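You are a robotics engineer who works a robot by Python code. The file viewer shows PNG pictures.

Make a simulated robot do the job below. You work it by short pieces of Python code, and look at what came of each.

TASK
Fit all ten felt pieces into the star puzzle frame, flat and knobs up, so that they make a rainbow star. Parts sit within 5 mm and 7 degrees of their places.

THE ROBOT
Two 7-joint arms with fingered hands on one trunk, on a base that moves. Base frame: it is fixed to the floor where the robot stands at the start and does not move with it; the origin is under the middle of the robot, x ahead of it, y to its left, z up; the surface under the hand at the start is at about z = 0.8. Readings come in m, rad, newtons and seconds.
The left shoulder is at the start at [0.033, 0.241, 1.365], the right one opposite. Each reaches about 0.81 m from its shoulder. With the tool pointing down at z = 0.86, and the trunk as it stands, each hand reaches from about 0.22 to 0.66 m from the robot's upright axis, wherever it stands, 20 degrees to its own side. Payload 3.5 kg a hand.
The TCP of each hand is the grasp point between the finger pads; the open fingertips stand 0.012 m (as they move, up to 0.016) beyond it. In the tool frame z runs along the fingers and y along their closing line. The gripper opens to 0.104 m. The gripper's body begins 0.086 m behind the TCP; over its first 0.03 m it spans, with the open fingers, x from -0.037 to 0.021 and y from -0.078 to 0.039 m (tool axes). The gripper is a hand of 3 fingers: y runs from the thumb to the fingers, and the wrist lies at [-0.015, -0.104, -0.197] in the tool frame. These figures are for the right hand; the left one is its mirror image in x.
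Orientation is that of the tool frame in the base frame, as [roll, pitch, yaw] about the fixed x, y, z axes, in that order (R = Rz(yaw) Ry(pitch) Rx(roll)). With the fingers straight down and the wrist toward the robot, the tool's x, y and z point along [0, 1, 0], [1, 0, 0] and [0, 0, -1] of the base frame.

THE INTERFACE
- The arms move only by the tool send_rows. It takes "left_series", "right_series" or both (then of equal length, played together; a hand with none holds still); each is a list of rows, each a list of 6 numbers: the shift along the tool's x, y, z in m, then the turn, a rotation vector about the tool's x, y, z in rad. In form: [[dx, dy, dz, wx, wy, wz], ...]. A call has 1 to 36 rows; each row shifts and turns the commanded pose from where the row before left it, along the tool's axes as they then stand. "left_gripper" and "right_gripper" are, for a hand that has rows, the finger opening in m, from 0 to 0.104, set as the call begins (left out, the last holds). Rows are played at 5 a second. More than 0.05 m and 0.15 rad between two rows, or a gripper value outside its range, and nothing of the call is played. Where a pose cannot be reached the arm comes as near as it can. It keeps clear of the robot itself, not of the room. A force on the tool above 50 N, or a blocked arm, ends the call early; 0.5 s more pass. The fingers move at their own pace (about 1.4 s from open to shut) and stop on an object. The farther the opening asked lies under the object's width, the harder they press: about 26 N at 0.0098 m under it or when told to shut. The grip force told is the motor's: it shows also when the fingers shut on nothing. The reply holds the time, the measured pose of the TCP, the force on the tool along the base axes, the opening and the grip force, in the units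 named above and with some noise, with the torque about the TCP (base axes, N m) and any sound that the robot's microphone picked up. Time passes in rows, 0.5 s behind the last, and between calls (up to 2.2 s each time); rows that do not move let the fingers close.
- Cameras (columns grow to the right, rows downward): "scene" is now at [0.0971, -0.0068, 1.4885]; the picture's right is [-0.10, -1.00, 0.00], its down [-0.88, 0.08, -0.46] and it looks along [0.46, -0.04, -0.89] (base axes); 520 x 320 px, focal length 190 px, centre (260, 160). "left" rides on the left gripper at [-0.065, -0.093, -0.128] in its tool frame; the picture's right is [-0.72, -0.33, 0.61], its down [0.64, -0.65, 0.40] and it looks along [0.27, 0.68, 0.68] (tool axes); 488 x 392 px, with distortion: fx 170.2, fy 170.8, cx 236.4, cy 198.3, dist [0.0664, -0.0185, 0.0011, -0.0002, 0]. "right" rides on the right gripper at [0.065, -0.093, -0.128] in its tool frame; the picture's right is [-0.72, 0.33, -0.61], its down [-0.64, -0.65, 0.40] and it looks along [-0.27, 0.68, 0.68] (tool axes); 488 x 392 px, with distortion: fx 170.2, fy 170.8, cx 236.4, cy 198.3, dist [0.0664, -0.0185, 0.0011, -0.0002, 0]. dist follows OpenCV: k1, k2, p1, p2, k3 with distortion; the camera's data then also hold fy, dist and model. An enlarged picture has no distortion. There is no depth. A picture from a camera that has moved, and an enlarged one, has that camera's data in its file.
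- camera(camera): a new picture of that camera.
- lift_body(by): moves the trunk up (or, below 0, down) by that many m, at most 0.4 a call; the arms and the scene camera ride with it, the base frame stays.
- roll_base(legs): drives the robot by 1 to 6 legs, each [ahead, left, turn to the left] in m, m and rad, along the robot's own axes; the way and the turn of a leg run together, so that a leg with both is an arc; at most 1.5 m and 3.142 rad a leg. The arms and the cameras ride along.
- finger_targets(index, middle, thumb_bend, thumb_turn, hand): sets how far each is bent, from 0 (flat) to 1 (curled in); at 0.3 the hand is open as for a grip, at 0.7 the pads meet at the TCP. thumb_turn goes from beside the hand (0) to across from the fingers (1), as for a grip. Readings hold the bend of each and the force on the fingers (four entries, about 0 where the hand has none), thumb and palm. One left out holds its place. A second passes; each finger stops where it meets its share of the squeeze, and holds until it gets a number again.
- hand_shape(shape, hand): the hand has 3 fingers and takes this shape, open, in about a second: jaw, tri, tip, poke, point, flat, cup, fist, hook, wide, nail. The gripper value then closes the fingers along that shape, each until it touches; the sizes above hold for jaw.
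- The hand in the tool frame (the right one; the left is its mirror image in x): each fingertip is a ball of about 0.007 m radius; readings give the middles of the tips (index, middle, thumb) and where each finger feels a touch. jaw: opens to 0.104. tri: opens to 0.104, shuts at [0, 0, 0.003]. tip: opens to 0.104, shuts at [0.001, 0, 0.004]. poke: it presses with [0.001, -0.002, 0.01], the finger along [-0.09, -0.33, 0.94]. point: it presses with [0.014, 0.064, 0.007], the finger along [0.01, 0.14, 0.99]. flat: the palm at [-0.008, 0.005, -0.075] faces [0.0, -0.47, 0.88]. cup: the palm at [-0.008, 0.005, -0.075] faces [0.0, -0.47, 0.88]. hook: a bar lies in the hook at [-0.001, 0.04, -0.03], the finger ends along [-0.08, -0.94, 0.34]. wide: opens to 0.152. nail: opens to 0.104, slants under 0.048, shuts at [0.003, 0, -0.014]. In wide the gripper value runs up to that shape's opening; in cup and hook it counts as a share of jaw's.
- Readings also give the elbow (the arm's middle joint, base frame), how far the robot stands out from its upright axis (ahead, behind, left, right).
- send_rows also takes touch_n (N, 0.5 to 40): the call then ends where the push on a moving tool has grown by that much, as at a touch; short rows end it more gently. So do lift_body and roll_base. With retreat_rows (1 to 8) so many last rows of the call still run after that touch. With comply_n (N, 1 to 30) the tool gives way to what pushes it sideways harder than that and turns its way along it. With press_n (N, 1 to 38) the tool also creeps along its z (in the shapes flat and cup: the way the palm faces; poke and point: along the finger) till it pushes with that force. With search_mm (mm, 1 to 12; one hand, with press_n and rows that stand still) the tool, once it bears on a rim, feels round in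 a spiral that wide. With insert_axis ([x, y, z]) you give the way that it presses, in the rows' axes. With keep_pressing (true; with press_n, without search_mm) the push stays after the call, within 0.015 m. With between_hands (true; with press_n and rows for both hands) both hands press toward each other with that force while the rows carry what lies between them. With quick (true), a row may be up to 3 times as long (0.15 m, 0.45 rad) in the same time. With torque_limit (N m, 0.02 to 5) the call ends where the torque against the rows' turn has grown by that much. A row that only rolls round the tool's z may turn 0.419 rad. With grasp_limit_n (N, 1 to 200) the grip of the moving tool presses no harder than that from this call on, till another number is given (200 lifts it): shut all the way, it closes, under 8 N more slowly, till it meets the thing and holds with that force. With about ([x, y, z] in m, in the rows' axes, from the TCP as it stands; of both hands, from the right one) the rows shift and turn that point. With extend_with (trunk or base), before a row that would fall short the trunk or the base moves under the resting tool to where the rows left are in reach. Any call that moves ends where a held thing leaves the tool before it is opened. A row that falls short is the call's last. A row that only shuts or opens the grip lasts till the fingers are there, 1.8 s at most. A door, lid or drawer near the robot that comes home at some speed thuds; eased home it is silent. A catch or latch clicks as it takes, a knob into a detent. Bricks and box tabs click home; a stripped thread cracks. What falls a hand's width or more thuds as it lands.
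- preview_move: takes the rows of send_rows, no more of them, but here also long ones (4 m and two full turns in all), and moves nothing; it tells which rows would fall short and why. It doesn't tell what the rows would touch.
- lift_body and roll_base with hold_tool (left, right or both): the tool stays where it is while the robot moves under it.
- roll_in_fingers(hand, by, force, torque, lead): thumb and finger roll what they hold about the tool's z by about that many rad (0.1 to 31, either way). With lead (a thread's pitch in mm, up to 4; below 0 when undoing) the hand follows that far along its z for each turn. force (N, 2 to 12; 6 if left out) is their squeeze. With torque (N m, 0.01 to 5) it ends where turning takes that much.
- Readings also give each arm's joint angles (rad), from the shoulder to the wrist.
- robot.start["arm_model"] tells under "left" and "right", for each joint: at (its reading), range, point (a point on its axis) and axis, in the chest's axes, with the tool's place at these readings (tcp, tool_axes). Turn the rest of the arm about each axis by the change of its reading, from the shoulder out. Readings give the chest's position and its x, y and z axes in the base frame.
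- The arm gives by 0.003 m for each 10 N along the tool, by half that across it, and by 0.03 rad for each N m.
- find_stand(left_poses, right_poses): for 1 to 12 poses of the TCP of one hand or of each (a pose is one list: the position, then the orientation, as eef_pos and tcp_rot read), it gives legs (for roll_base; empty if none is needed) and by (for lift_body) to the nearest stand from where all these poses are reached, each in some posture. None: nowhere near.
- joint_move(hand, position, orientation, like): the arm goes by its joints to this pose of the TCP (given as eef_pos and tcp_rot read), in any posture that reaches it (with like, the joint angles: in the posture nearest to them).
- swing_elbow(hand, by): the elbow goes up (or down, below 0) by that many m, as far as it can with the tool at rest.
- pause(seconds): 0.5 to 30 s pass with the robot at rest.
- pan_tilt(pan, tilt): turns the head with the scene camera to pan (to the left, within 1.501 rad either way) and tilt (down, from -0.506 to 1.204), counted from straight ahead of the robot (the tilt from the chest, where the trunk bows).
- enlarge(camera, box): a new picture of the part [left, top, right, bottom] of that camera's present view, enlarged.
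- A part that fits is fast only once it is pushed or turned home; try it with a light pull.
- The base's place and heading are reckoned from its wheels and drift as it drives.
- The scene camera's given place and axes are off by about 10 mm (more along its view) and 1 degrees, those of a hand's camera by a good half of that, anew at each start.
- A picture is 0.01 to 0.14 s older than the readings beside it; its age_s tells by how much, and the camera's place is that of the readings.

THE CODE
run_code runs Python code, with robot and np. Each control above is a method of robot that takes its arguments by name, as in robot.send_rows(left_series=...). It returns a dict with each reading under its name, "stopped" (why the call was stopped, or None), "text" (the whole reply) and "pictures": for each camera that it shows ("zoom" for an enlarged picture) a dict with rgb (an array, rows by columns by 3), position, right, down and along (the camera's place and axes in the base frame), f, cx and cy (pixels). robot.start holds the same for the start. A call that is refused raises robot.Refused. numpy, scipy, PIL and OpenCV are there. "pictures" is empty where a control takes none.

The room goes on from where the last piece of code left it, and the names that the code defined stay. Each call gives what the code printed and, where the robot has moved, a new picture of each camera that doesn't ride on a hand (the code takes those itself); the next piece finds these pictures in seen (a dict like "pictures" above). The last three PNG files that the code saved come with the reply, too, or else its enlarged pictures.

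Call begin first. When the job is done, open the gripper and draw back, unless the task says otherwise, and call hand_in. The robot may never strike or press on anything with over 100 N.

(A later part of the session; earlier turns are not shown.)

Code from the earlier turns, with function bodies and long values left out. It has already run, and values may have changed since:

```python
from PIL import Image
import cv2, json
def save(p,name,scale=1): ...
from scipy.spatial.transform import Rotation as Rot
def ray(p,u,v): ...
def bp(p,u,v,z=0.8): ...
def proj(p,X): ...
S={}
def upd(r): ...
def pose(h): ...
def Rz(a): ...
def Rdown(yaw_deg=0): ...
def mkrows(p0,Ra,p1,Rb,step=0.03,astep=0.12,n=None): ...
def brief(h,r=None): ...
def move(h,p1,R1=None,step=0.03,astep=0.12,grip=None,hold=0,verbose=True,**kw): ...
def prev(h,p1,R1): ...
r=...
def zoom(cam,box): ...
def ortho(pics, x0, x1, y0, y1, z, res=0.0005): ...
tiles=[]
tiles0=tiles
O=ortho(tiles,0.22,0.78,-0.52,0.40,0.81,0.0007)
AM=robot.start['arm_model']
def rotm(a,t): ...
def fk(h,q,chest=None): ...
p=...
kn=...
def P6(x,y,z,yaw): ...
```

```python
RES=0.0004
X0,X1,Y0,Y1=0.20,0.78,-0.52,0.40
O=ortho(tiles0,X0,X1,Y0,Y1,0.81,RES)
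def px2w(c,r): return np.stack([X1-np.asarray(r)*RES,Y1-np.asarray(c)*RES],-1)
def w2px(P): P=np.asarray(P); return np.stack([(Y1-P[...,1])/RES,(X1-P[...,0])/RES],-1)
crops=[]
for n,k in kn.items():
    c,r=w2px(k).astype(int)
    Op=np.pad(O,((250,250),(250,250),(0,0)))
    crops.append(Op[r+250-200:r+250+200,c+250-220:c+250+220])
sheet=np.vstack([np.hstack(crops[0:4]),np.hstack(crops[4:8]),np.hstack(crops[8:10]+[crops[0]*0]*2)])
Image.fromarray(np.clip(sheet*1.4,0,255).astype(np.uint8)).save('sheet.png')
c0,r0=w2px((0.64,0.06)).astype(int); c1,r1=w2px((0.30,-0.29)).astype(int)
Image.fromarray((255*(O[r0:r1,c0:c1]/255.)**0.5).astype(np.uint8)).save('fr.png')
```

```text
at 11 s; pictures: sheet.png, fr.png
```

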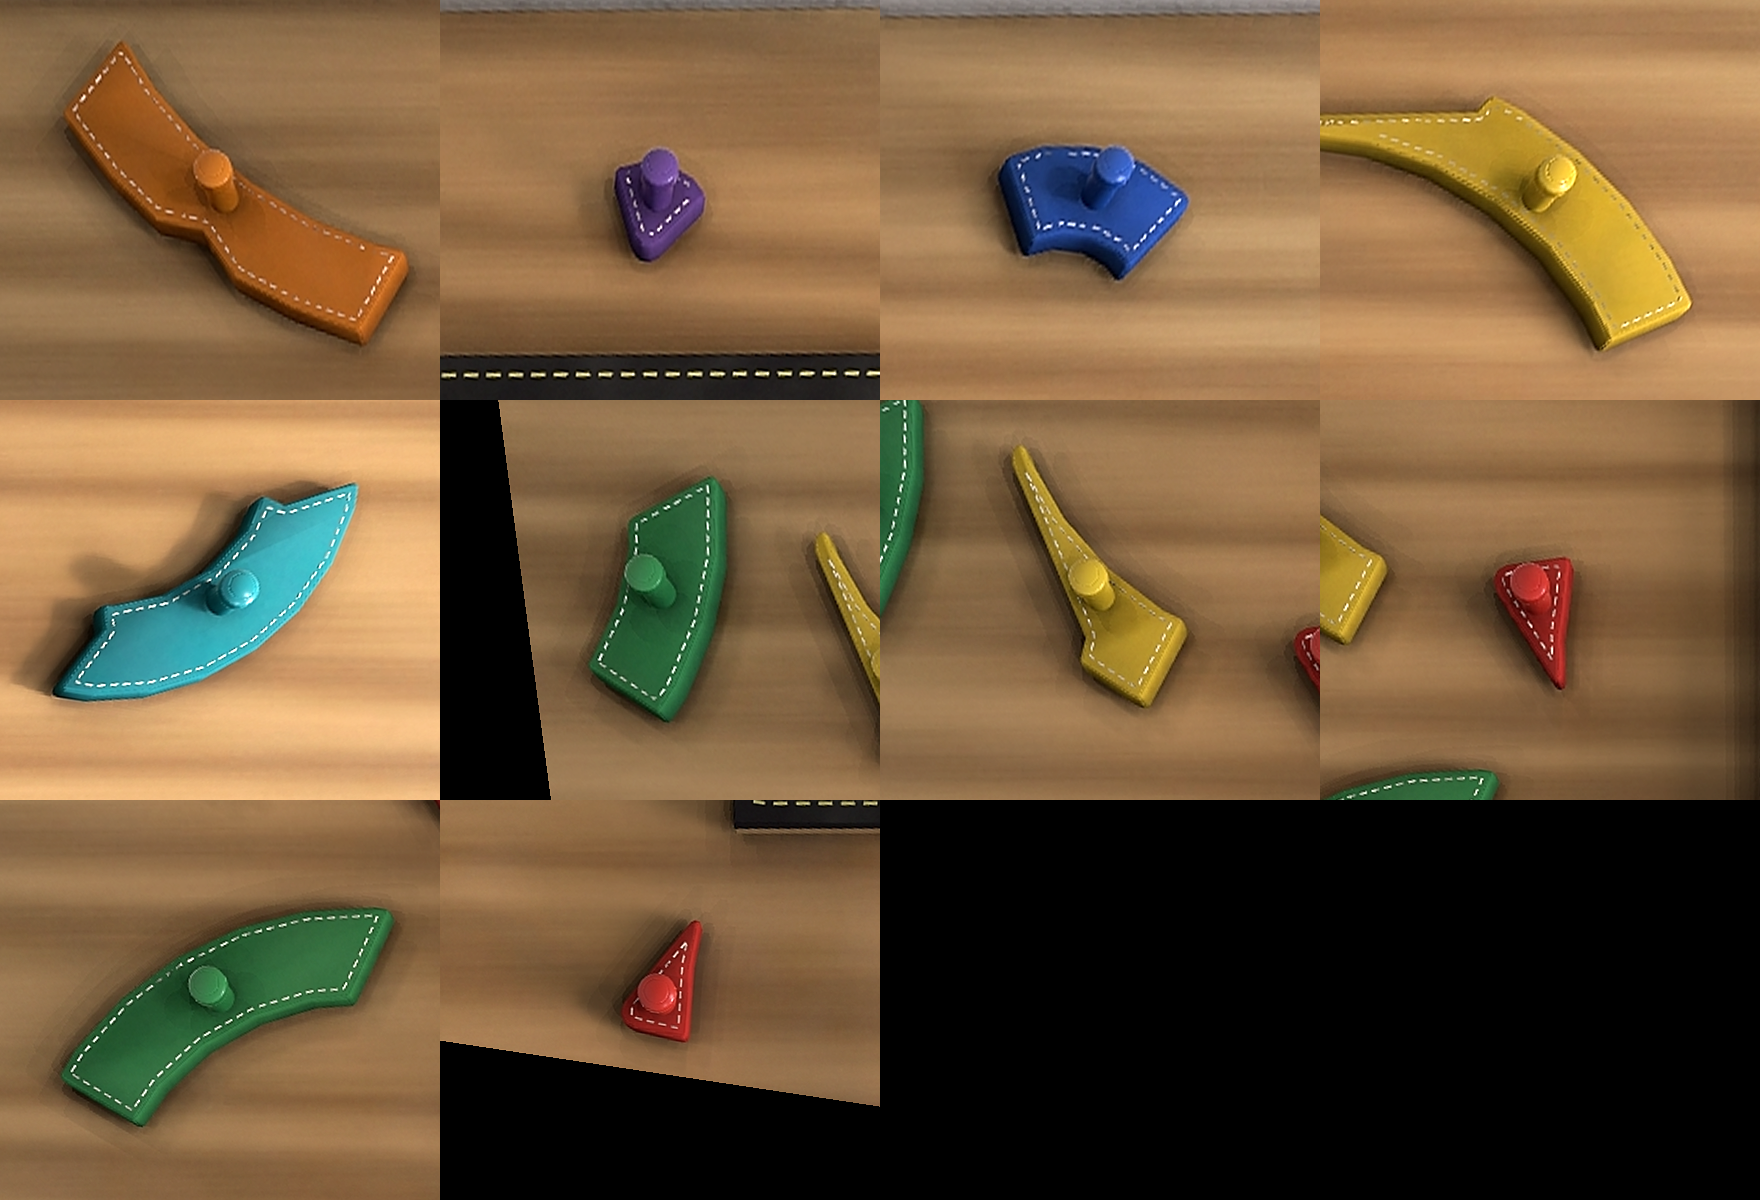

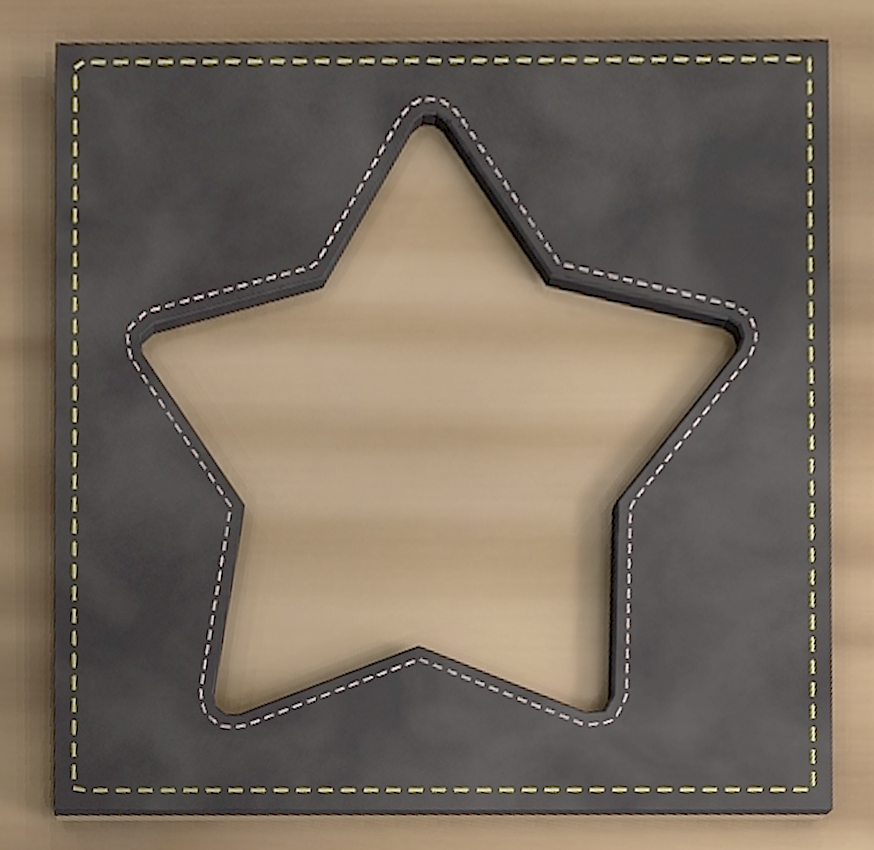

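```python
# hand traced stitch polygons from the sheet (tile px), top surface
order=list(kn.keys())
st={
'orange':[(122,53),(147,96),(190,146),(240,192),(305,232),(350,248),(393,257),(361,319),(298,297),(239,265),(207,216),(162,213),(115,165),(76,112)],
'purple':[(627,170),(660,163),(690,195),(652,235),(640,215)],
'blue':[(1018,156),(1068,149),(1140,166),(1178,198),(1133,248),(1113,233),(1085,224),(1036,229)],
'yelL':[(1290,122),(1484,119),(1495,107),(1545,135),(1600,182),(1650,247),(1677,303),(1618,328),(1590,275),(1553,226),(1500,181),(1440,151),(1375,133)],
'teal':[(349,493),(330,548),(298,598),(240,646),(190,672),(130,685),(76,684),(112,637),(115,613),(180,596),(215,574),(245,547),(268,507),(283,513)],
'grnS':[(709,486),(711,560),(693,625),(657,699),(600,665),(625,603),(637,555),(638,523)],
'yelS':[(1027,470),(1065,533),(1115,586),(1172,621),(1137,684),(1090,658),(1094,630),(1068,563)],
'red1':[(1505,574),(1559,567),(1553,660)],
'grnL':[(378,915),(346,987),(280,998),(215,1032),(170,1068),(134,1110),(71,1073),(120,1014),(180,965),(250,930),(315,915)],
'red2':[(686,940),(680,1028),(632,1020),(634,1010)]}
kb={'orange':(224,199),'purple':(657,198),'blue':(1099,194),'yelL':(1540,199),'teal':(222,598),'grnS':(660,594),'yelS':(1100,597),'red1':(1536,598),'grnL':(220,999),'red2':(660,1002)}
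def sheet2w(n,pts):
    i=order.index(n); ox,oy=(i%4)*440,(i//4)*400
    c,r=w2px(kn[n]).astype(int); pts=np.array(pts,float)
    return px2w(pts[...,0]-ox-220+c,pts[...,1]-oy-200+r)
ST={n:sheet2w(n,st[n]) for n in order}; KB={n:sheet2w(n,kb[n]) for n in order}
starst=np.array([(430,72),(559,263),(772,317),(630,510),(625,738),(419,659),(196,740),(231,509),(112,321),(316,266)],float)
STAR=px2w(starst[:,0]+c0,starst[:,1]+r0)
def offset_poly(P,d):
    P=np.array(P); A=0.5*np.sum(P[:,0]*np.roll(P[:,1],-1)-P[:,1]*np.roll(P[:,0],-1)); sg=np.sign(A)
    e=np.roll(P,-1,0)-P; e/=np.linalg.norm(e,axis=1)[:,None]; n=sg*np.stack([e[:,1],-e[:,0]],1); n0=np.roll(n,1,0)
    return P+d*(n+n0)/(1+np.sum(n*n0,1))[:,None]
C=STAR.mean(0); print(C,[ (round(np.linalg.norm(p-C),4),round(np.degrees(np.arctan2(*(p-C)[::-1])),1)) for p in STAR])
print('edges',np.linalg.norm(np.roll(STAR,-1,0)-STAR,axis=1))
def ang(P):
    a=np.roll(P,1,0)-P;b=np.roll(P,-1,0)-P
    return np.degrees(np.arccos(np.sum(a*b,1)/np.linalg.norm(a,axis=1)/np.linalg.norm(b,axis=1)))
print('angles',ang(STAR))
def circ(P):
    A=np.c_[2*P,np.ones(len(P))]; s=np.linalg.lstsq(A,(P**2).sum(1),rcond=None)[0]; return s[:2],np.sqrt(s[2]+s[:2]@s[:2])
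from scipy.optimize import least_squares
arcs={'orange':([0,1,2,3,4,5,6],[7,8,9,11,12,13]),'blue':([4,5,6,7],[0,1,2,3]),'yelL':([7,8,9,10,11,12],[2,3,4,5,6]),'teal':([8,9,10,11,12],[0,1,2,3,4,5,6]),'grnS':([4,5,6,7],[0,1,2,3]),'grnL':([1,2,3,4,5],[6,7,8,9,10,0])}
for n,(a,b) in arcs.items():
    c,r=circ(ST[n][a])
    f=lambda x: np.r_[np.linalg.norm(ST[n][a]-x[:2],axis=1)-x[2],np.linalg.norm(ST[n][b]-x[:2],axis=1)-x[2]-0.027]
    s=least_squares(f,[*c,r]); print(n,s.x,np.abs(s.fun).max())
```

```text
[ 0.4642 -0.1116] [(np.float64(0.147), np.float64(-0.2)), (np.float64(0.0877), np.float64(-36.4)), (np.float64(0.1457), np.float64(-70.3)), (np.float64(0.0852), np.float64(-109.3)), (np.float64(0.1428), np.float64(-146.7)), (np.float64(0.0879), np.float64(177.4)), (np.float64(0.1521), np.float64(142.2)), (np.float64(0.0839), np.float64(109.3)), (np.float64(0.1354), np.float64(69.5)), (np.float64(0.0828), np.float64(33.1))]
edges [0.0922 0.0879 0.0958 0.0912 0.0883 0.0949 0.0935 0.089  0.0845 0.09  ]
angles [ 64.4745 138.2608  67.8821 144.9125  70.2747 139.0559  61.4219 139.0514  72.7557 135.5284]
orange [0.8104 0.1018 0.1605] 0.0016114138832273618
blue [ 0.6492 -0.3776  0.0333] 0.0015097549738675858
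yelL [ 0.4499 -0.3263  0.1277] 0.0014427984248038851
teal [ 0.4065 -0.3303  0.0754] 0.0016412808892794194
grnS [0.5446 0.4455 0.1169] 0.0019514320306266812
grnL [0.2415 0.1561 0.1108] 0.0018723268621695238
at 11 s; pictures: none, as the robot has not moved
```

```python
from scipy.ndimage import map_coordinates, distance_transform_edt
def R2(a): return np.array([[np.cos(a),-np.sin(a)],[np.sin(a),np.cos(a)]])
def sdf_poly(P,Q):
    a=P; b=np.roll(P,-1,0); e=b-a
    d=Q[:,None,:]-a[None]; t=np.clip((d*e).sum(-1)/(e*e).sum(-1),0,1)
    dist=np.linalg.norm(d-t[...,None]*e,axis=-1).min(1)
    c=((a[None,:,1]>Q[:,None,1])!=(b[None,:,1]>Q[:,None,1]))&(Q[:,None,0]<e[None,:,0]*(Q[:,None,1]-a[None,:,1])/(e[None,:,1]+1e-15)+a[None,:,0])
    return np.where(c.sum(1)%2==1,-dist,dist)
def dens(P,s=0.003):
    out=[]
    for a,b in zip(P,np.roll(P,-1,0)):
        n=max(1,int(np.ceil(np.linalg.norm(b-a)/s))); out+= [a+(b-a)*i/n for i in range(n)]
    return np.array(out)
L={n:ST[n]-KB[n] for n in order}; LD={n:dens(L[n],0.005) for n in order}
def solve(init,L,LD,STAR,gp=0.009,gs=0.0095,nfev=40):
    names=list(init)
    def f(x):
        X=x.reshape(-1,3); W={n:(L[n]@R2(X[i,2]).T+X[i,:2]) for i,n in enumerate(names)}
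        res=[]
        for i,n in enumerate(names):
            Q=LD[n]@R2(X[i,2]).T+X[i,:2]
            res.append(np.maximum(0,sdf_poly(STAR,Q)+gs))
            dm=np.min([sdf_poly(W[m],Q) for m in names if m!=n],0)
            res.append(np.maximum(0,gp-dm)*0.7)
        return np.concatenate(res)*1000
    s=least_squares(f,np.concatenate([init[n] for n in names]),x_scale=np.tile([1,1,20],len(names))*0.001,max_nfev=nfev)
    return {n:s.x.reshape(-1,3)[i] for i,n in enumerate(names)},s.cost
rin={'blue':0.037,'teal':0.072,'grnS':0.107,'grnL':0.107,'yelL':0.142,'yelS':0.142,'orange':0.177}
inner={'orange':[0,1,2,3,4,5,6],'blue':[4,5,6,7],'yelL':[7,8,9,10,11,12],'teal':[8,9,10,11,12],'grnS':[4,5,6,7],'grnL':[1,2,3,4,5],'yelS':[0,1,2,3]}
AC={}
for n in rin:
    P=L[n][inner[n]]; mid=(P[0]+P[-1])/2; best=None
    for sg in (1,-1):
        d=P[-1]-P[0]; nn=sg*np.array([d[1],-d[0]])/np.linalg.norm(d)
        s=least_squares(lambda c:np.linalg.norm(P-c,axis=1)-rin[n],mid+nn*rin[n])
        if best is None or s.cost<best.cost: best=s
    AC[n]=best.x
def drawsol(sol,L,STAR,size=600):
    im=np.full((size,size,3),255,np.uint8); Cc=STAR.mean(0)
    tp=lambda P:np.round(np.stack([(Cc[1]-P[:,1]),(Cc[0]-P[:,0])],1)/0.32*size+size/2).astype(np.int32)
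    cv2.polylines(im,[tp(offset_poly(STAR,-0.004))],True,(0,0,0),1)
    for n,x in sol.items():
        cv2.fillPoly(im,[tp(offset_poly(L[n],0.0028)@R2(x[2]).T+x[:2])],COL[n]); cv2.circle(im,tuple(int(v) for v in tp(x[None,:2])[0]),int(0.007/0.32*size),(0,0,0),1)
    return im
COL={'orange':(240,130,20),'purple':(130,60,190),'blue':(30,70,220),'yelL':(220,200,20),'yelS':(200,180,20),'teal':(20,180,190),'grnS':(20,140,50),'grnL':(40,170,70),'red1':(220,20,20),'red2':(180,20,20)}
ims=[];sols=[]
for ti in range(5):
    T=STAR[2*ti]; u=(C-T)/np.linalg.norm(C-T); Cc=T+u*0.017
    init={}; placed=[]
    def cost(n,x):
        Q=LD[n]@R2(x[2]).T+x[:2]; c=np.sum(np.maximum(0,sdf_poly(STAR,Q)+0.0095)**2)
        for m in init: c+=np.sum(np.maximum(0,0.009-sdf_poly(L[m]@R2(init[m][2]).T+init[m][:2],Q))**2)
        return c
    for n in ['blue','teal','orange','yelL','yelS','grnL','grnS']:
        cands=[np.r_[Cc-R2(a)@AC[n],a] for a in np.radians(np.arange(-180,180,1.5))]
        init[n]=min(cands,key=lambda x:cost(n,x))
    for n,tips in [('purple',[ti]),('red1',[(ti+2)%5,(ti+3)%5]),('red2',[(ti+2)%5,(ti+3)%5])]:
        cands=[np.r_[STAR[2*k]+(C-STAR[2*k])/np.linalg.norm(C-STAR[2*k])*d,a] for k in tips for d in (0.028,0.033) for a in np.radians(np.arange(-180,180,5))]
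        init[n]=min(cands,key=lambda x:cost(n,x))
    sol,c=solve(init,L,LD,STAR,nfev=15); print(ti,c); sols.append(sol); ims.append(drawsol(sol,L,STAR,450))
Image.fromarray(np.vstack([np.hstack(ims[:3]),np.hstack(ims[3:]+[ims[0]*0])])).save('sol.png')
```

```text
0 108.74591830762958
1 66.19950489112315
2 100.9642303699341
3 88.70375981437965
4 122.57226295565542
at 11 s; pictures: sol.png
```

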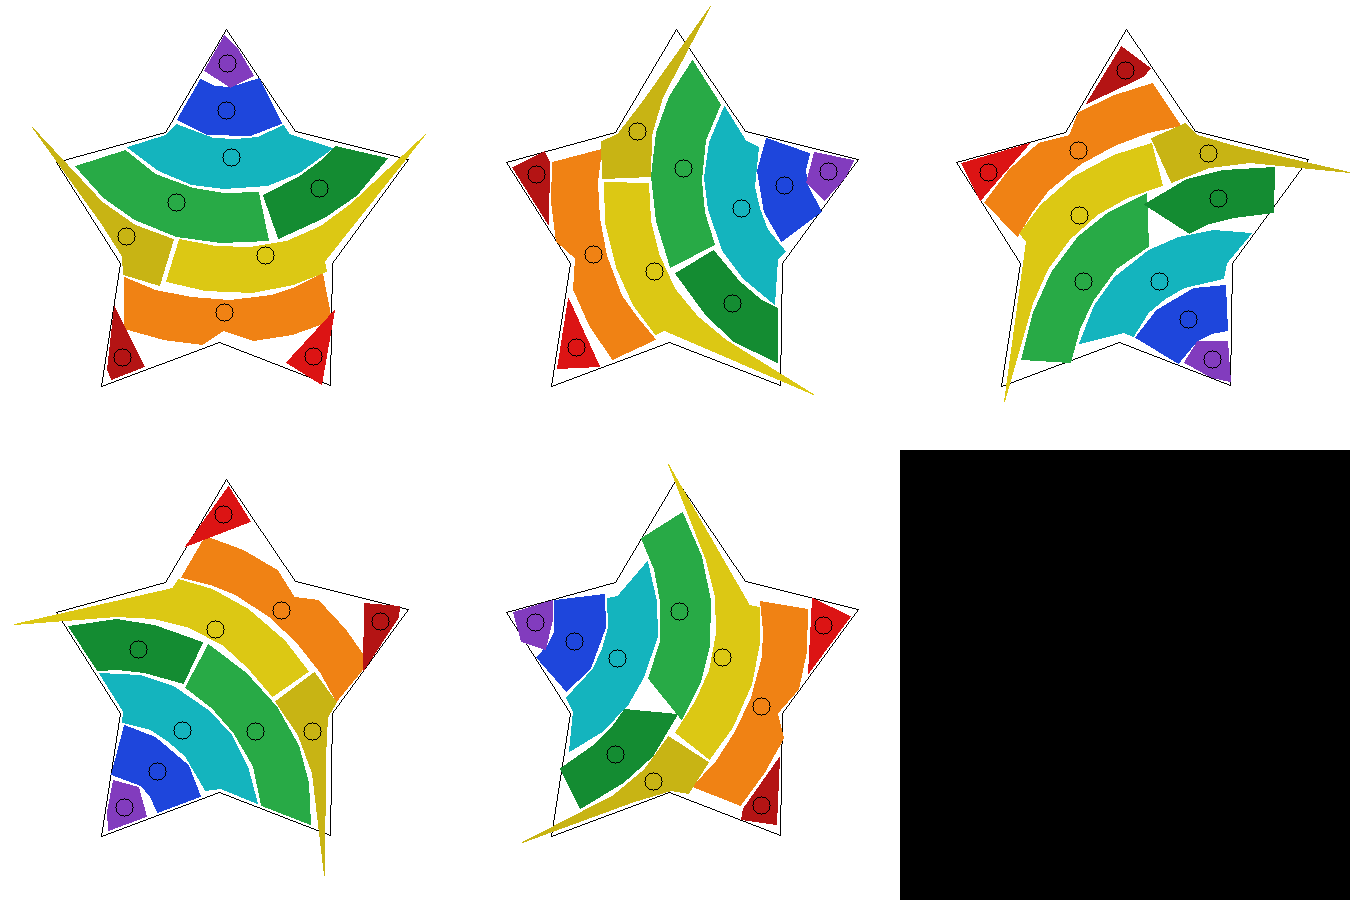

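```python
sol=sols[1]
for n in order: print(n,KB[n],'->',sol[n][:2],round(np.degrees((sol[n][2]+np.pi)%(2*np.pi)-np.pi),1))
def ik(h,p,R,q0,chest=None,iters=60):
    lo,hi=np.array(AM[h]['range']).T; lo=lo+0.03;hi=hi-0.03; q=np.clip(np.array(q0,float),lo,hi)
    for it in range(iters):
        pp,RR,pts,ax=fk(h,q,chest)
        e=np.r_[p-pp,0.25*Rot.from_matrix(R@RR.T).as_rotvec()]
        if np.linalg.norm(e)<3e-4: return q,True,pts
        J=np.vstack([np.cross(ax,pp-pts).T,0.25*ax.T]); free=np.ones(7,bool)
        for _ in range(3):
            Jf=J*free; dq=Jf.T@np.linalg.solve(Jf@Jf.T+0.0004*np.eye(6),e)
            blk=((q<=lo+1e-6)&(dq<0))|((q>=hi-1e-6)&(dq>0))
            if not blk.any(): break
            free&=~blk
        dq*=min(1,0.3/np.abs(dq).max()); q=np.clip(q+dq,lo,hi)
    return q,False,pts
def yawrange(h,xy,chest=None,z=0.825):
    q0=robot.start[h+'_joint angles']; out=[]
    for y0 in [0,20,-20,40,-40]:
        q,ok,pts=ik(h,np.r_[xy,z],Rdown(y0),q0,chest,120)
        if ok: break
    if not ok: return None
    for sg in (-1,1):
        qq=q;y=y0
        while abs(y)<180:
            q2,ok,pts=ik(h,np.r_[xy,z],Rdown(y+sg*10),qq,chest)
            if not ok: break
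            qq=q2;y+=sg*10
        out.append(y)
    return out
cR=np.array(S['chest axes']).T
for dz,dx,dy in [(0,0,0),(-0.1,0.0,0),(-0.2,0.0,0),(-0.15,0.08,-0.05)]:
    ch=(np.array([0.013+dx,dy,1.365+dz]),cR); print('chest',ch[0])
    for n in order:
        print('  ',n,'L',yawrange('left',KB[n],ch),yawrange('left',sol[n][:2],ch),'R',yawrange('right',KB[n],ch),yawrange('right',sol[n][:2],ch))
```

```text
orange [0.6768 0.2024] -> [ 0.4436 -0.053 ] -37.2
purple [ 0.686  -0.0716] -> [ 0.5024 -0.2206] 122.2
blue [ 0.6924 -0.3896] -> [ 0.4925 -0.1892] 113.0
yelL [ 0.5496 -0.414 ] -> [ 0.4313 -0.0968] 155.7
teal [ 0.3388 -0.3788] -> [ 0.476  -0.1584] -110.7
grnS [0.5124 0.3212] -> [ 0.4087 -0.1521] -117.6
yelS [0.4764 0.224 ] -> [ 0.5312 -0.0846] -59.2
red1 [0.4508 0.1296] -> [ 0.3773 -0.0415] 175.1
grnL [0.3456 0.214 ] -> [ 0.5048 -0.1174] 57.2
red2 [0.2444 0.068 ] -> [ 0.5006 -0.0125] -144.5
chest [0.013 0.    1.365]
   orange L None [-90, 30] R None [-70, 110]
   purple L None None R None [-90, 70]
   blue L None None R None [-90, 80]
   yelL L None [-80, 10] R [-60, 10] [-90, 120]
   teal L None None R [-180, 180] [-90, 90]
   grnS L [-50, 90] [-80, -10] R None [-130, 140]
   yelS L [-90, 100] None R None [-40, 60]
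   red1 L [-110, 90] [-120, 50] R [20, 60] [-100, 150]
   grnL L [-180, 180] None R None [-60, 80]
   red2 L [-180, 110] [-70, 20] R [-60, 180] [-30, 70]
chest [0.013 0.    1.265]
   orange L None [-120, 50] R None [-110, 150]
   purple L None None R None [-120, 110]
   blue L None None R None [-120, 120]
   yelL L None [-120, 30] R [-100, 40] [-90, 180]
   teal L None [-70, -10] R [-180, 180] [-130, 130]
   grnS L [-90, 120] [-110, 10] R None [-100, 180]
   yelS L [-130, 140] [-70, 10] R None [-70, 90]
   red1 L [-160, 110] [-170, 60] R [-10, 100] [-70, 180]
   grnL L [-180, 110] [-70, 0] R [20, 110] [-100, 110]
   red2 L [-180, 80] [-100, 50] R [-50, 180] [-60, 100]
chest [0.013 0.    1.165]
   orange L [-30, 40] [-140, 40] R None [-50, 180]
   purple L None None R None [-100, 140]
   blue L None [-70, -20] R None [-90, 160]
   yelL L None [-140, 40] R [-120, 60] [-60, 180]
   teal L None [-100, 0] R [-130, 180] [-80, 180]
   grnS L [-110, 150] [-130, 20] R None [-70, 180]
   yelS L [-180, 90] [-90, 30] R None [-90, 110]
   red1 L [-180, 70] [-180, 30] R [-20, 120] [-50, 180]
   grnL L [-180, 80] [-90, 20] R [20, 120] [-80, 140]
   red2 L [10, 60] [-120, 70] R [-20, 180] [-60, 120]
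chest [ 0.093 -0.05   1.215]
   orange L [-60, 80] [-180, 50] R None [-50, 180]
   purple L [-50, 20] [-110, 0] R [-30, 60] [-90, 180]
   blue L None [-120, 20] R [-80, 40] [-80, 180]
   yelL L None [-180, 40] R [-170, 130] [-60, 180]
   teal L None [-140, 40] R [0, 180] [-70, 180]
   grnS L [-180, 180] [-170, 30] R None [-70, 180]
   yelS L [-180, 110] [-130, 70] R None [-70, 150]
   red1 L [-180, 90] [-180, 50] R [0, 120] [-50, 180]
   grnL L [-180, -20] [-140, 60] R None [-70, 180]
   red2 L [30, 90] [-180, 60] R [-20, 180] [-50, 150]
at 11 s; pictures: none, as the robot has not moved
```

```python
for P,y in [((0.22,-0.52,1.0),60),((0.25,-0.50,1.0),90),((0.25,-0.45,0.98),110)]:
    print(P,y,prev('right',P,Rdown(y)))
```

```text
(0.22, -0.52, 1.0) 60 every row is in reach
right fingertips at the last pose, as now bent (base frame): [[0.243, -0.465, 0.997], [0.258, -0.473, 0.996], [0.189, -0.569, 0.999]]
(0.25, -0.5, 1.0) 90 every row is in reach
right fingertips at the last pose, as now bent (base frame): [[0.244, -0.441, 0.997], [0.261, -0.44, 0.996], [0.249, -0.558, 0.999]]
(0.25, -0.45, 0.98) 110 every row is in reach
right fingertips at the last pose, as now bent (base frame): [[0.224, -0.397, 0.977], [0.24, -0.39, 0.976], [0.269, -0.505, 0.978]]
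at 11 s; pictures: scene
```

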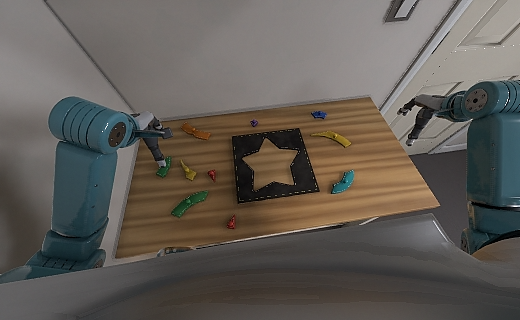

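```python
move('right',(0.22,-0.52,1.0),Rdown(75))
print(S['right_elbow'],S['right_joint angles'])
def cam(c,name=None,scale=2):
    r=upd(robot.camera(camera=c)); p=r['pictures'][c]
    if name: save(p,name,scale)
    return p
p=cam('right','right.png')
```

```text
right p [ 0.2188 -0.5187  1.0007] rpy [-180.     0.1  164.8] F [0.5, -0.3, 0.6] w 0.1035 g 0.1 stop None
[-0.0349, -0.4831, 1.1986] [-0.471, 0.869, 0.707, 1.562, 1.613, -1.726, -1.676]
at 15 s; pictures: scene, right.png
```

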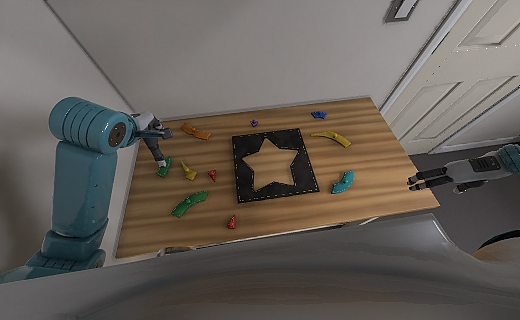

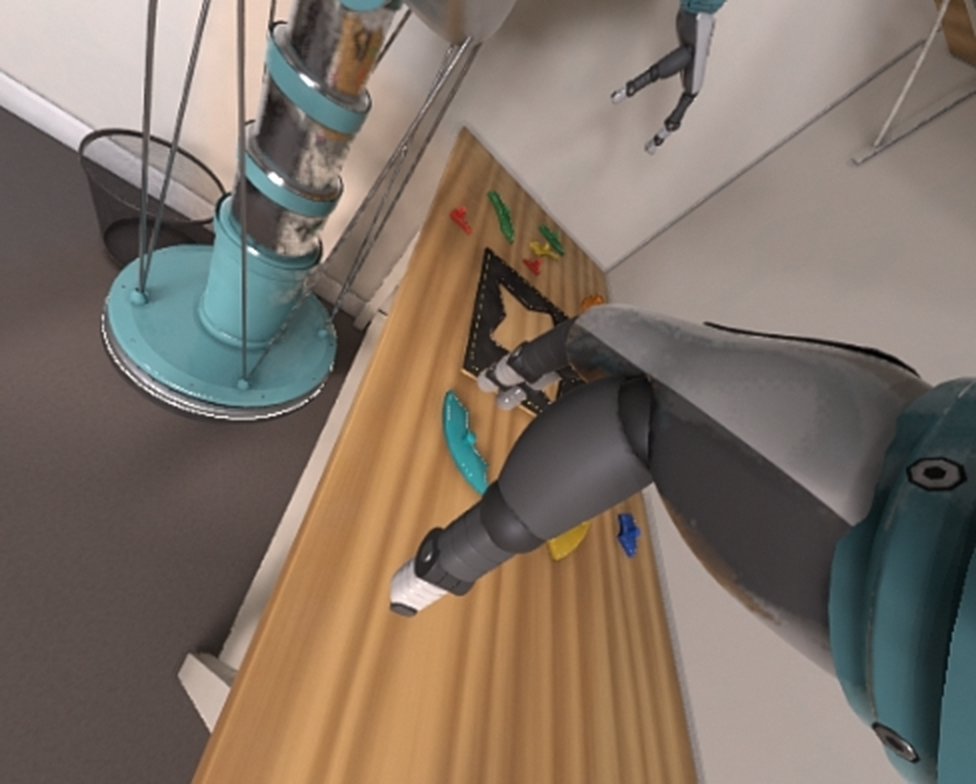

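```python
move('right',(0.42,-0.48,1.10),Rdown(-10))
r=upd(robot.roll_base(legs=[[0,-0.13,0]],touch_n=10)); print(r['stopped'],S['robot x, y, heading'])
r=upd(robot.lift_body(by=-0.12)); print(r['text'])
```

```text
right p [ 0.42   -0.4794  1.1007] rpy [180.    0.2  79.8] F [0.5, 0.6, -0.2] w 0.1035 g 0.0 stop None
None [-0.0008, -0.1308, 0.002]
time_s: 22.9
left_eef_pos: [0.4206, 0.0704, 0.9608]
left_tcp_rot: [3.14, 0.002, 1.75]
left_contact_force: [0.3, 0.5, -0.9]
left_wrist_torque: [0.01, 0.05, 0.01]
left_width: 0.1037
left_grasp_force: 0.0
left_shape: jaw
left_bend: [0.3, 0.3, 0.3, 0.97]
left_finger forces: [0.0, 0.0, 0.1, 0.0, 0.0, 0.1]
left_fingertips: [[-0.0058, 0.0578, 0.0033], [0.0109, 0.0585, 0.0034], [0.0002, -0.0588, 0.002]]
left_joint angles: [0.311, 0.201, -0.291, 2.353, -0.049, -1.923, 0.476]
left_elbow: [0.146, 0.1625, 0.9565]
right_eef_pos: [0.4218, -0.6085, 0.9808]
right_tcp_rot: [3.14, 0.001, 1.395]
right_contact_force: [-0.3, 0.7, 0.3]
right_wrist_torque: [-0.02, -0.02, 0.01]
right_width: 0.1035
right_grasp_force: 0.0
right_shape: jaw
right_bend: [0.3, 0.3, 0.3, 0.97]
right_finger forces: [0.0, 0.0, 0.0, 0.0, 0.1, 0.0]
right_fingertips: [[0.0055, 0.0581, 0.0021], [-0.0113, 0.0588, 0.004], [0.0001, -0.0595, 0.0015]]
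right_joint angles: [-0.044, 0.93, 0.415, 2.023, 0.853, -1.396, 0.297]
right_elbow: [0.0567, -0.6175, 1.0682]
trunk travel left (down, up): [-0.339, 0.415]
robot x, y, heading: [-0.0008, -0.1307, 0.002]
stands out: [0.495, 0.24, 0.353, 0.559]
chest position: [0.0351, -0.1295, 1.2436]
chest axes: [[0.9952, -0.0001, -0.0977], [0.0001, 1.0, -0.0001], [0.0977, 0.0001, 0.9952]]
head pan, tilt: [-0.148, 1.052]
at 23 s; pictures: scene
```

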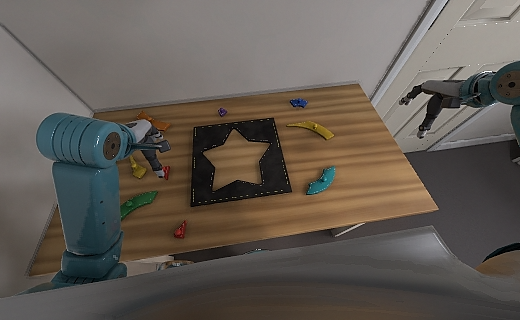

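```python
def tiles_for(c,pts,zf=3.0,margin=4,ov=8):
    p=cam(c); h,w=p['rgb'].shape[:2]
    pts=np.atleast_2d(pts); d=pts-p['position']; ok=(d@p['along'])/np.linalg.norm(d,axis=1)>0.45
    uv=proj(p,pts[ok]); ok=(uv[:,0]>-5)&(uv[:,0]<w+5)&(uv[:,1]>-5)&(uv[:,1]<h+5); uv=uv[ok]
    if len(uv)==0: return p,[]
    lo=np.maximum(uv.min(0)-margin,0); hi=np.minimum(uv.max(0)+margin,[w,h])
    tw,th=w/zf,h/zf; out=[]
    nx=int(max(1,np.ceil((hi[0]-lo[0]-ov)/(tw-ov)))); ny=int(max(1,np.ceil((hi[1]-lo[1]-ov)/(th-ov))))
    xs=np.linspace(lo[0],hi[0]-tw,nx) if nx>1 else [(lo[0]+hi[0]-tw)/2]
    ys=np.linspace(lo[1],hi[1]-th,ny) if ny>1 else [(lo[1]+hi[1]-th)/2]
    for x in xs:
        for y in ys:
            x=np.clip(x,0,w-tw); y=np.clip(y,0,h-th)
            if ((uv[:,0]>x-margin)&(uv[:,0]<x+tw+margin)&(uv[:,1]>y-margin)&(uv[:,1]<y+th+margin)).any():
                t=zoom(c,[x,y,x+tw,y+th]); t['cam']=c; out.append(t)
    return p,out
FR=np.array([[0.622,0.038],[0.622,-0.272],[0.314,-0.272],[0.314,0.038]])
FP=np.vstack([dens(FR,0.01),dens(STAR,0.01)]); FP=np.c_[FP,np.full(len(FP),0.81)]
views=[]
def addview(c,zf=3,pts=None):
    p,t=tiles_for(c,FP if pts is None else pts,zf); v=dict(cam=c,full=p,tiles=t,S=dict(S)); views.append(v); return v
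move('left',(0.40,0.20,1.02),Rdown(20)); print(S['left_elbow'],S['stands out'])
upd(robot.pan_tilt(pan=0.0,tilt=0.95)); upd(robot.pause(seconds=1))
v=addview('scene',6); print(len(v['tiles']))
move('right',(0.42,-0.32,1.0),Rdown(0),hold=3)
v=addview('right',3); print(len(v['tiles'])); save(v['full'],'right.png',2)
Image.fromarray(ortho(v['tiles'],0.28,0.66,-0.31,0.07,0.81,0.0005)).save('o.png')
Image.fromarray(ortho(views[0]['tiles'],0.28,0.66,-0.31,0.07,0.81,0.0005)).save('o2.png')
```

```text
left p [0.3994 0.2003 1.0204] rpy [-179.9    0.1  109.8] F [0.1, 0.5, -0.1] w 0.1037 g 0.1 stop None
[0.1363, 0.3034, 1.0234] [0.496, 0.24, 0.505, 0.559]
4
right p [ 0.4204 -0.3212  1.    ] rpy [-180.    -0.2   89.8] F [0.1, -0.5, 0.2] w 0.1035 g 0.1 stop None
6
at 29 s; pictures: scene, right.png, o.png, o2.png
```

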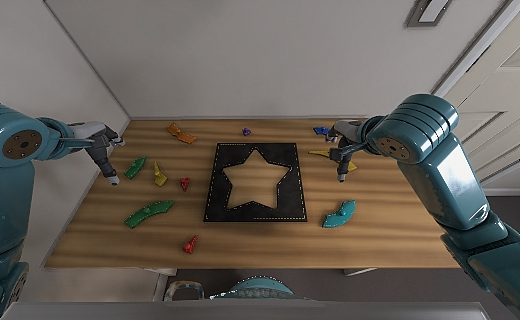

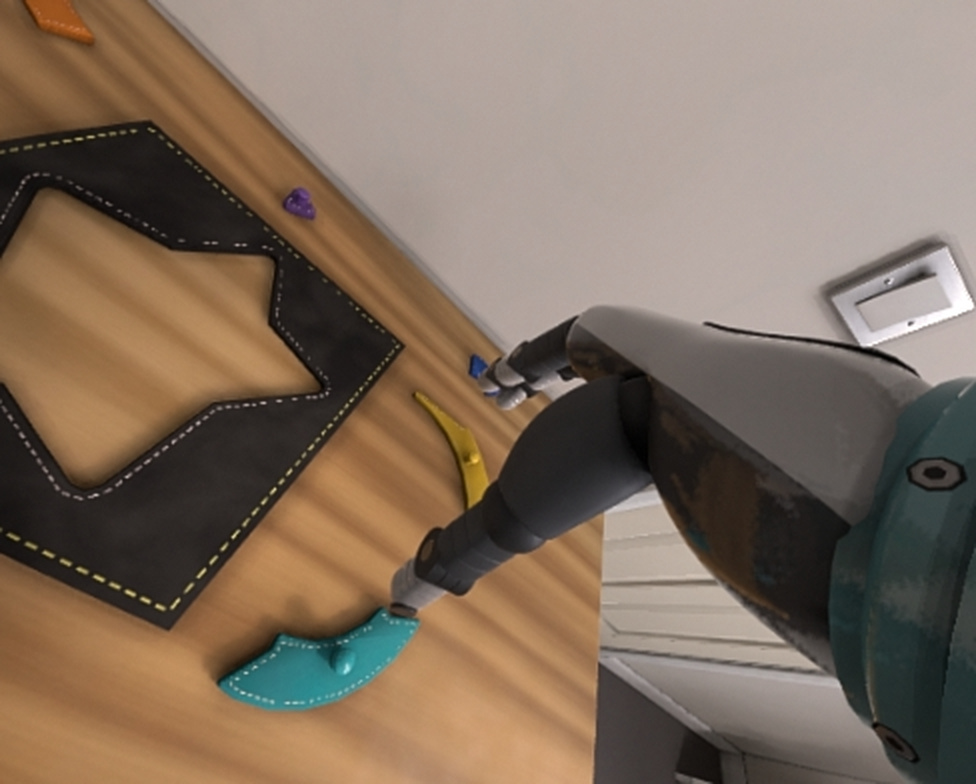

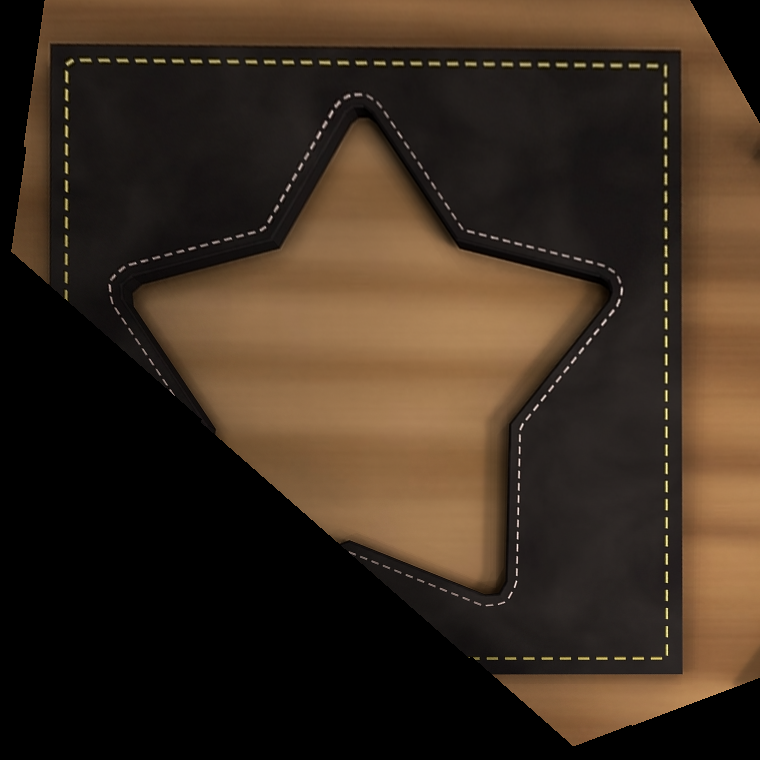

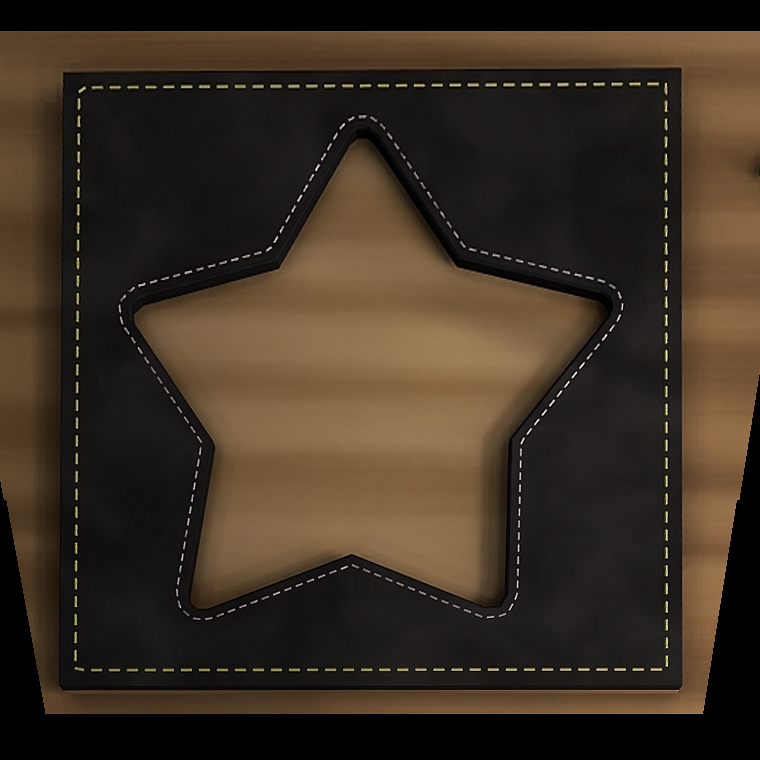

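```python
def reach(h,P,R):
    t=prev(h,P,R); return t.startswith('every row')
def go(h,P,R,**kw):
    t=prev(h,P,R)
    if not t.startswith('every row'):
        print('NOT reached:',np.round(P,3),t.split('\n')[0]); return False
    r=move(h,P,R,**kw); return not r['stopped']
ims=[]
for P,y in [((0.42,-0.22,0.95),0),((0.40,-0.16,0.97),-45),((0.47,-0.12,0.90),-70),((0.47,-0.14,0.87),0),((0.48,-0.20,0.97),45),((0.52,-0.16,0.93),90),((0.50,-0.12,0.87),90),((0.46,-0.22,1.04),20)]:
    if go('right',P,Rdown(y),hold=4):
        v=addview('right',3); ims.append(v['full']['rgb']); print(len(v['tiles']),S['right_elbow'])
while len(ims)<9: ims.append(ims[0]*0)
Image.fromarray(np.vstack([np.hstack(ims[i:i+3]) for i in (0,3,6)])).save('m.png')
```

```text
right p [ 0.4204 -0.2193  0.9491] rpy [-179.8   -0.1   90.2] F [0.1, 0.3, -0.3] w 0.1035 g 0.1 stop None
6 [0.2108, -0.4452, 0.9954]
right p [ 0.3986 -0.1604  0.9695] rpy [179.6  -0.3  45. ] F [-0.1, -0.5, 0.7] w 0.1037 g 0.1 stop None
6 [0.3561, -0.372, 1.2024]
right p [ 0.4685 -0.1204  0.9014] rpy [-179.9    0.1   19.9] F [0.1, 0.2, -0.5] w 0.1037 g 0.1 stop None
6 [0.3361, -0.2866, 1.1686]
right p [ 0.4718 -0.1404  0.8685] rpy [-179.9    0.1   90.1] F [0.2, 0.3, -0.1] w 0.1037 g 0.2 stop None
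6 [0.3444, -0.4146, 1.164]
right p [ 0.4809 -0.2001  0.9693] rpy [-179.8    0.2  134.6] F [-0.3, 0.0, 0.1] w 0.1037 g 0.0 stop None
6 [0.3119, -0.5253, 1.2625]
right p [ 0.5181 -0.1587  0.9316] rpy [ 180.     0.2 -179.9] F [-0.2, -0.6, -1.0] w 0.1037 g 0.1 stop None
6 [0.3429, -0.4594, 1.196]
right p [ 0.499  -0.1194  0.8687] rpy [-180.     0.1 -179.9] F [-0.9, -0.9, 0.4] w 0.1037 g 0.0 stop None
6 [0.3411, -0.4228, 1.1627]
right p [ 0.4617 -0.2215  1.0415] rpy [180.   -0.2 109.8] F [0.8, 0.3, 0.0] w 0.1037 g 0.1 stop None
6 [0.2987, -0.5305, 1.3238]
at 47 s; pictures: scene, m.png
```

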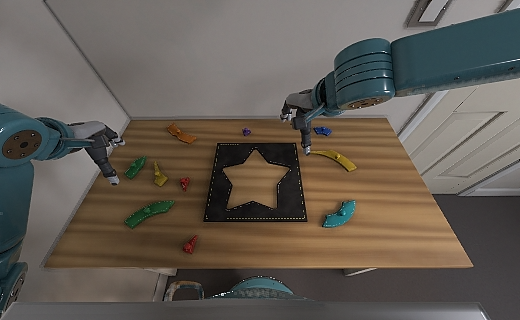

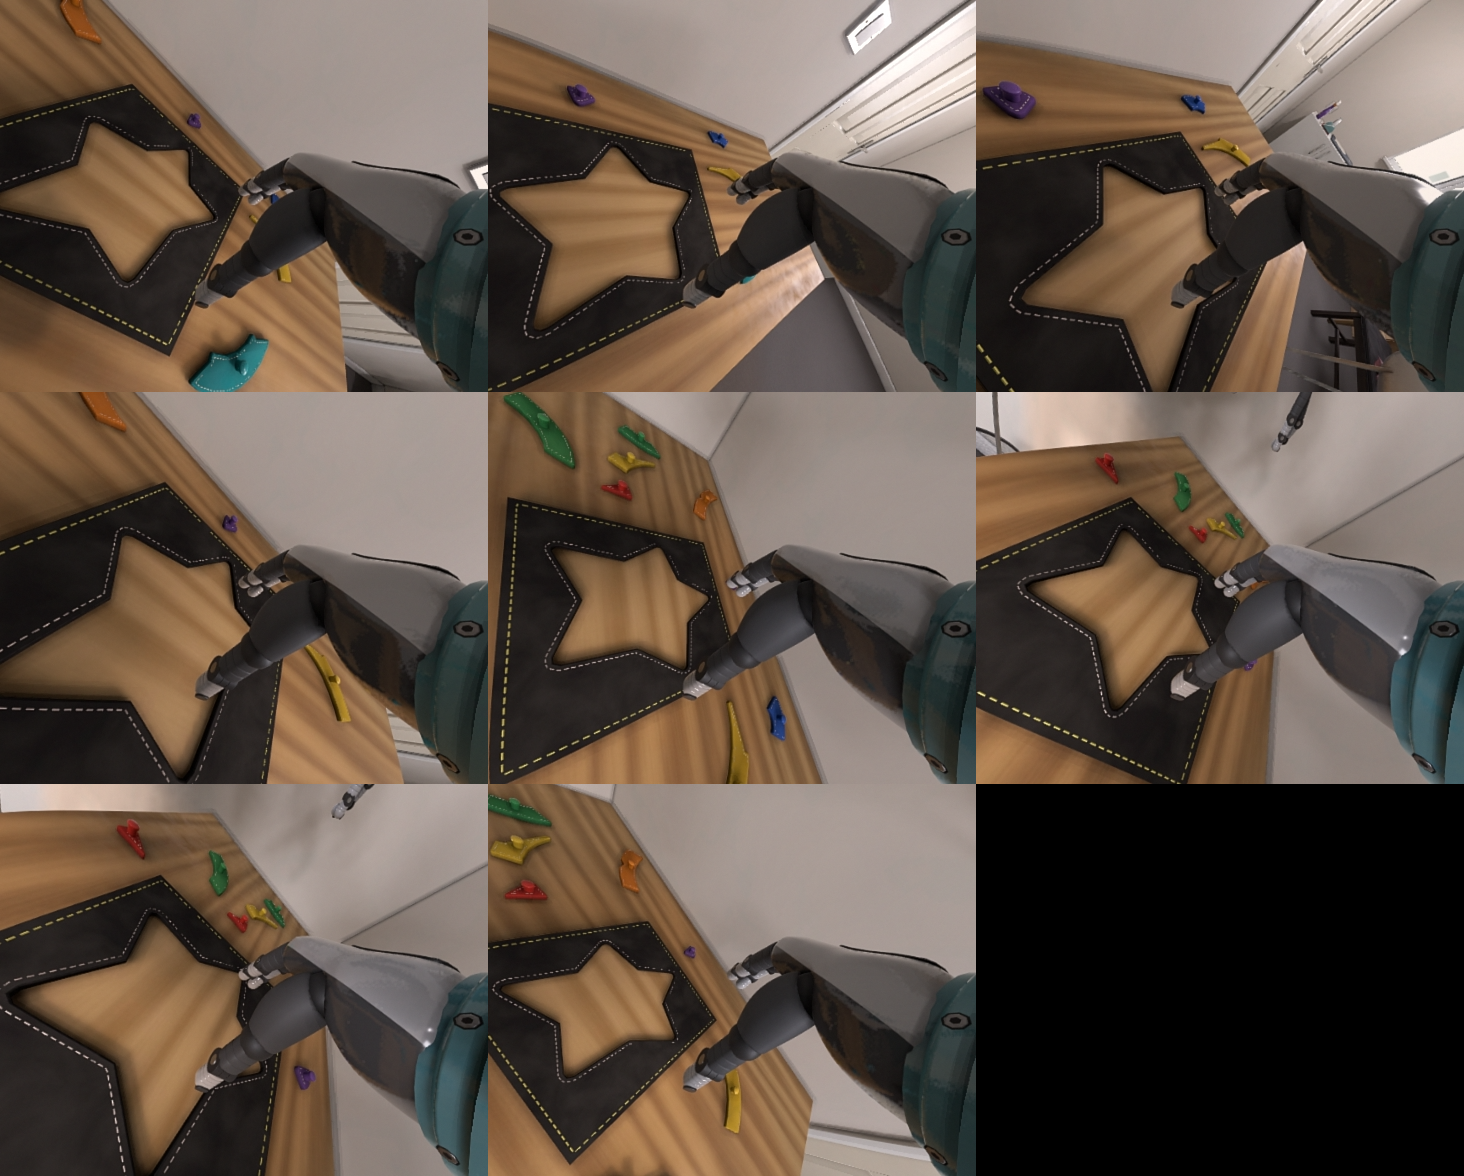

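```python
go('right',(0.42,-0.58,1.02),Rdown(0)); print(S['right_elbow'])
def go_l(P,R,seg=0.08,aseg=0.45,lim=0.345,**kw):
    # left arm move in segments, watching the elbow against the wall
    t=prev('left',P,R)
    if not t.startswith('every row'):
        print('NOT reached:',np.round(P,3),t.split('\n')[0]); return False
    p0,Ra=pose('left'); P=np.array(P,float); dv=Rot.from_matrix(Ra.T@R).as_rotvec()
    n=int(max(1,np.ceil(np.linalg.norm(P-p0)/seg),np.ceil(np.linalg.norm(dv)/aseg)))
    for i in range(1,n+1):
        k=dict(kw); 
        if i<n: k['hold']=0
        r=move('left',p0+(P-p0)*i/n,Ra@Rot.from_rotvec(dv*i/n).as_matrix(),verbose=(i==n),**k)
        if r['stopped']: print('stopped',r['stopped']); return False
        if S['left_elbow'][1]>lim: print('elbow out',S['left_elbow']); return False
    return True
ims=[]
for P,y in [((0.42,-0.01,0.96),0),((0.47,-0.09,0.87),0),((0.48,-0.03,0.97),-45),((0.52,-0.07,0.93),-90),((0.50,-0.11,0.87),-80),((0.46,-0.01,1.03),-20),((0.40,-0.06,0.97),35),((0.45,-0.10,0.90),50)]:
    if go_l(P,Rdown(y),hold=4):
        v=addview('left',3); ims.append(v['full']['rgb']); print(len(v['tiles']),S['left_elbow'])
while len(ims)<9: ims.append(ims[0]*0)
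Image.fromarray(np.vstack([np.hstack(ims[i:i+3]) for i in (0,3,6)])).save('m.png')
```

```text
right p [ 0.4208 -0.58    1.0189] rpy [-179.8   -0.2   89.9] F [-0.4, -0.2, -0.3] w 0.1037 g 0.0 stop None
[0.0448, -0.6741, 1.2225]
left p [ 0.4195 -0.011   0.96  ] rpy [179.9   0.1  89.8] F [0.5, -0.1, 0.3] w 0.1037 g 0.0 stop None
6 [0.2109, 0.2174, 1.0074]
left p [ 0.4703 -0.0892  0.8693] rpy [-180.     0.2   90.1] F [0.7, -0.2, 0.6] w 0.1037 g 0.1 stop None
6 [0.2205, 0.1499, 0.9903]
left p [ 0.4795 -0.029   0.9678] rpy [179.7   0.1  45. ] F [-0.4, 0.5, -0.6] w 0.1037 g 0.0 stop None
6 [0.2511, 0.2561, 1.0598]
left p [ 0.5198 -0.0689  0.9322] rpy [179.8   0.2   0.2] F [0.5, 0.3, 0.3] w 0.1037 g 0.1 stop None
6 [0.3026, 0.1865, 1.0883]
left p [ 0.5007 -0.1098  0.869 ] rpy [180.   -0.2   9.7] F [0.7, -0.9, -0.1] w 0.1037 g 0.0 stop None
6 [0.2823, 0.1734, 1.0514]
left p [ 0.461  -0.0102  1.0281] rpy [-179.7   -0.2   70. ] F [0.5, 0.7, -0.2] w 0.1037 g 0.1 stop None
6 [0.2642, 0.247, 1.0704]
left p [ 0.3994 -0.0602  0.9705] rpy [-179.9   -0.1  124.8] F [0.2, -0.1, -0.3] w 0.1037 g 0.1 stop None
6 [0.347, 0.1712, 1.1825]
left p [ 0.4501 -0.1023  0.902 ] rpy [179.9   0.4 139.9] F [0.5, 0.6, -0.3] w 0.1037 g 0.0 stop None
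6 [0.3464, 0.0968, 1.1646]
at 73 s; pictures: scene, m.png
```

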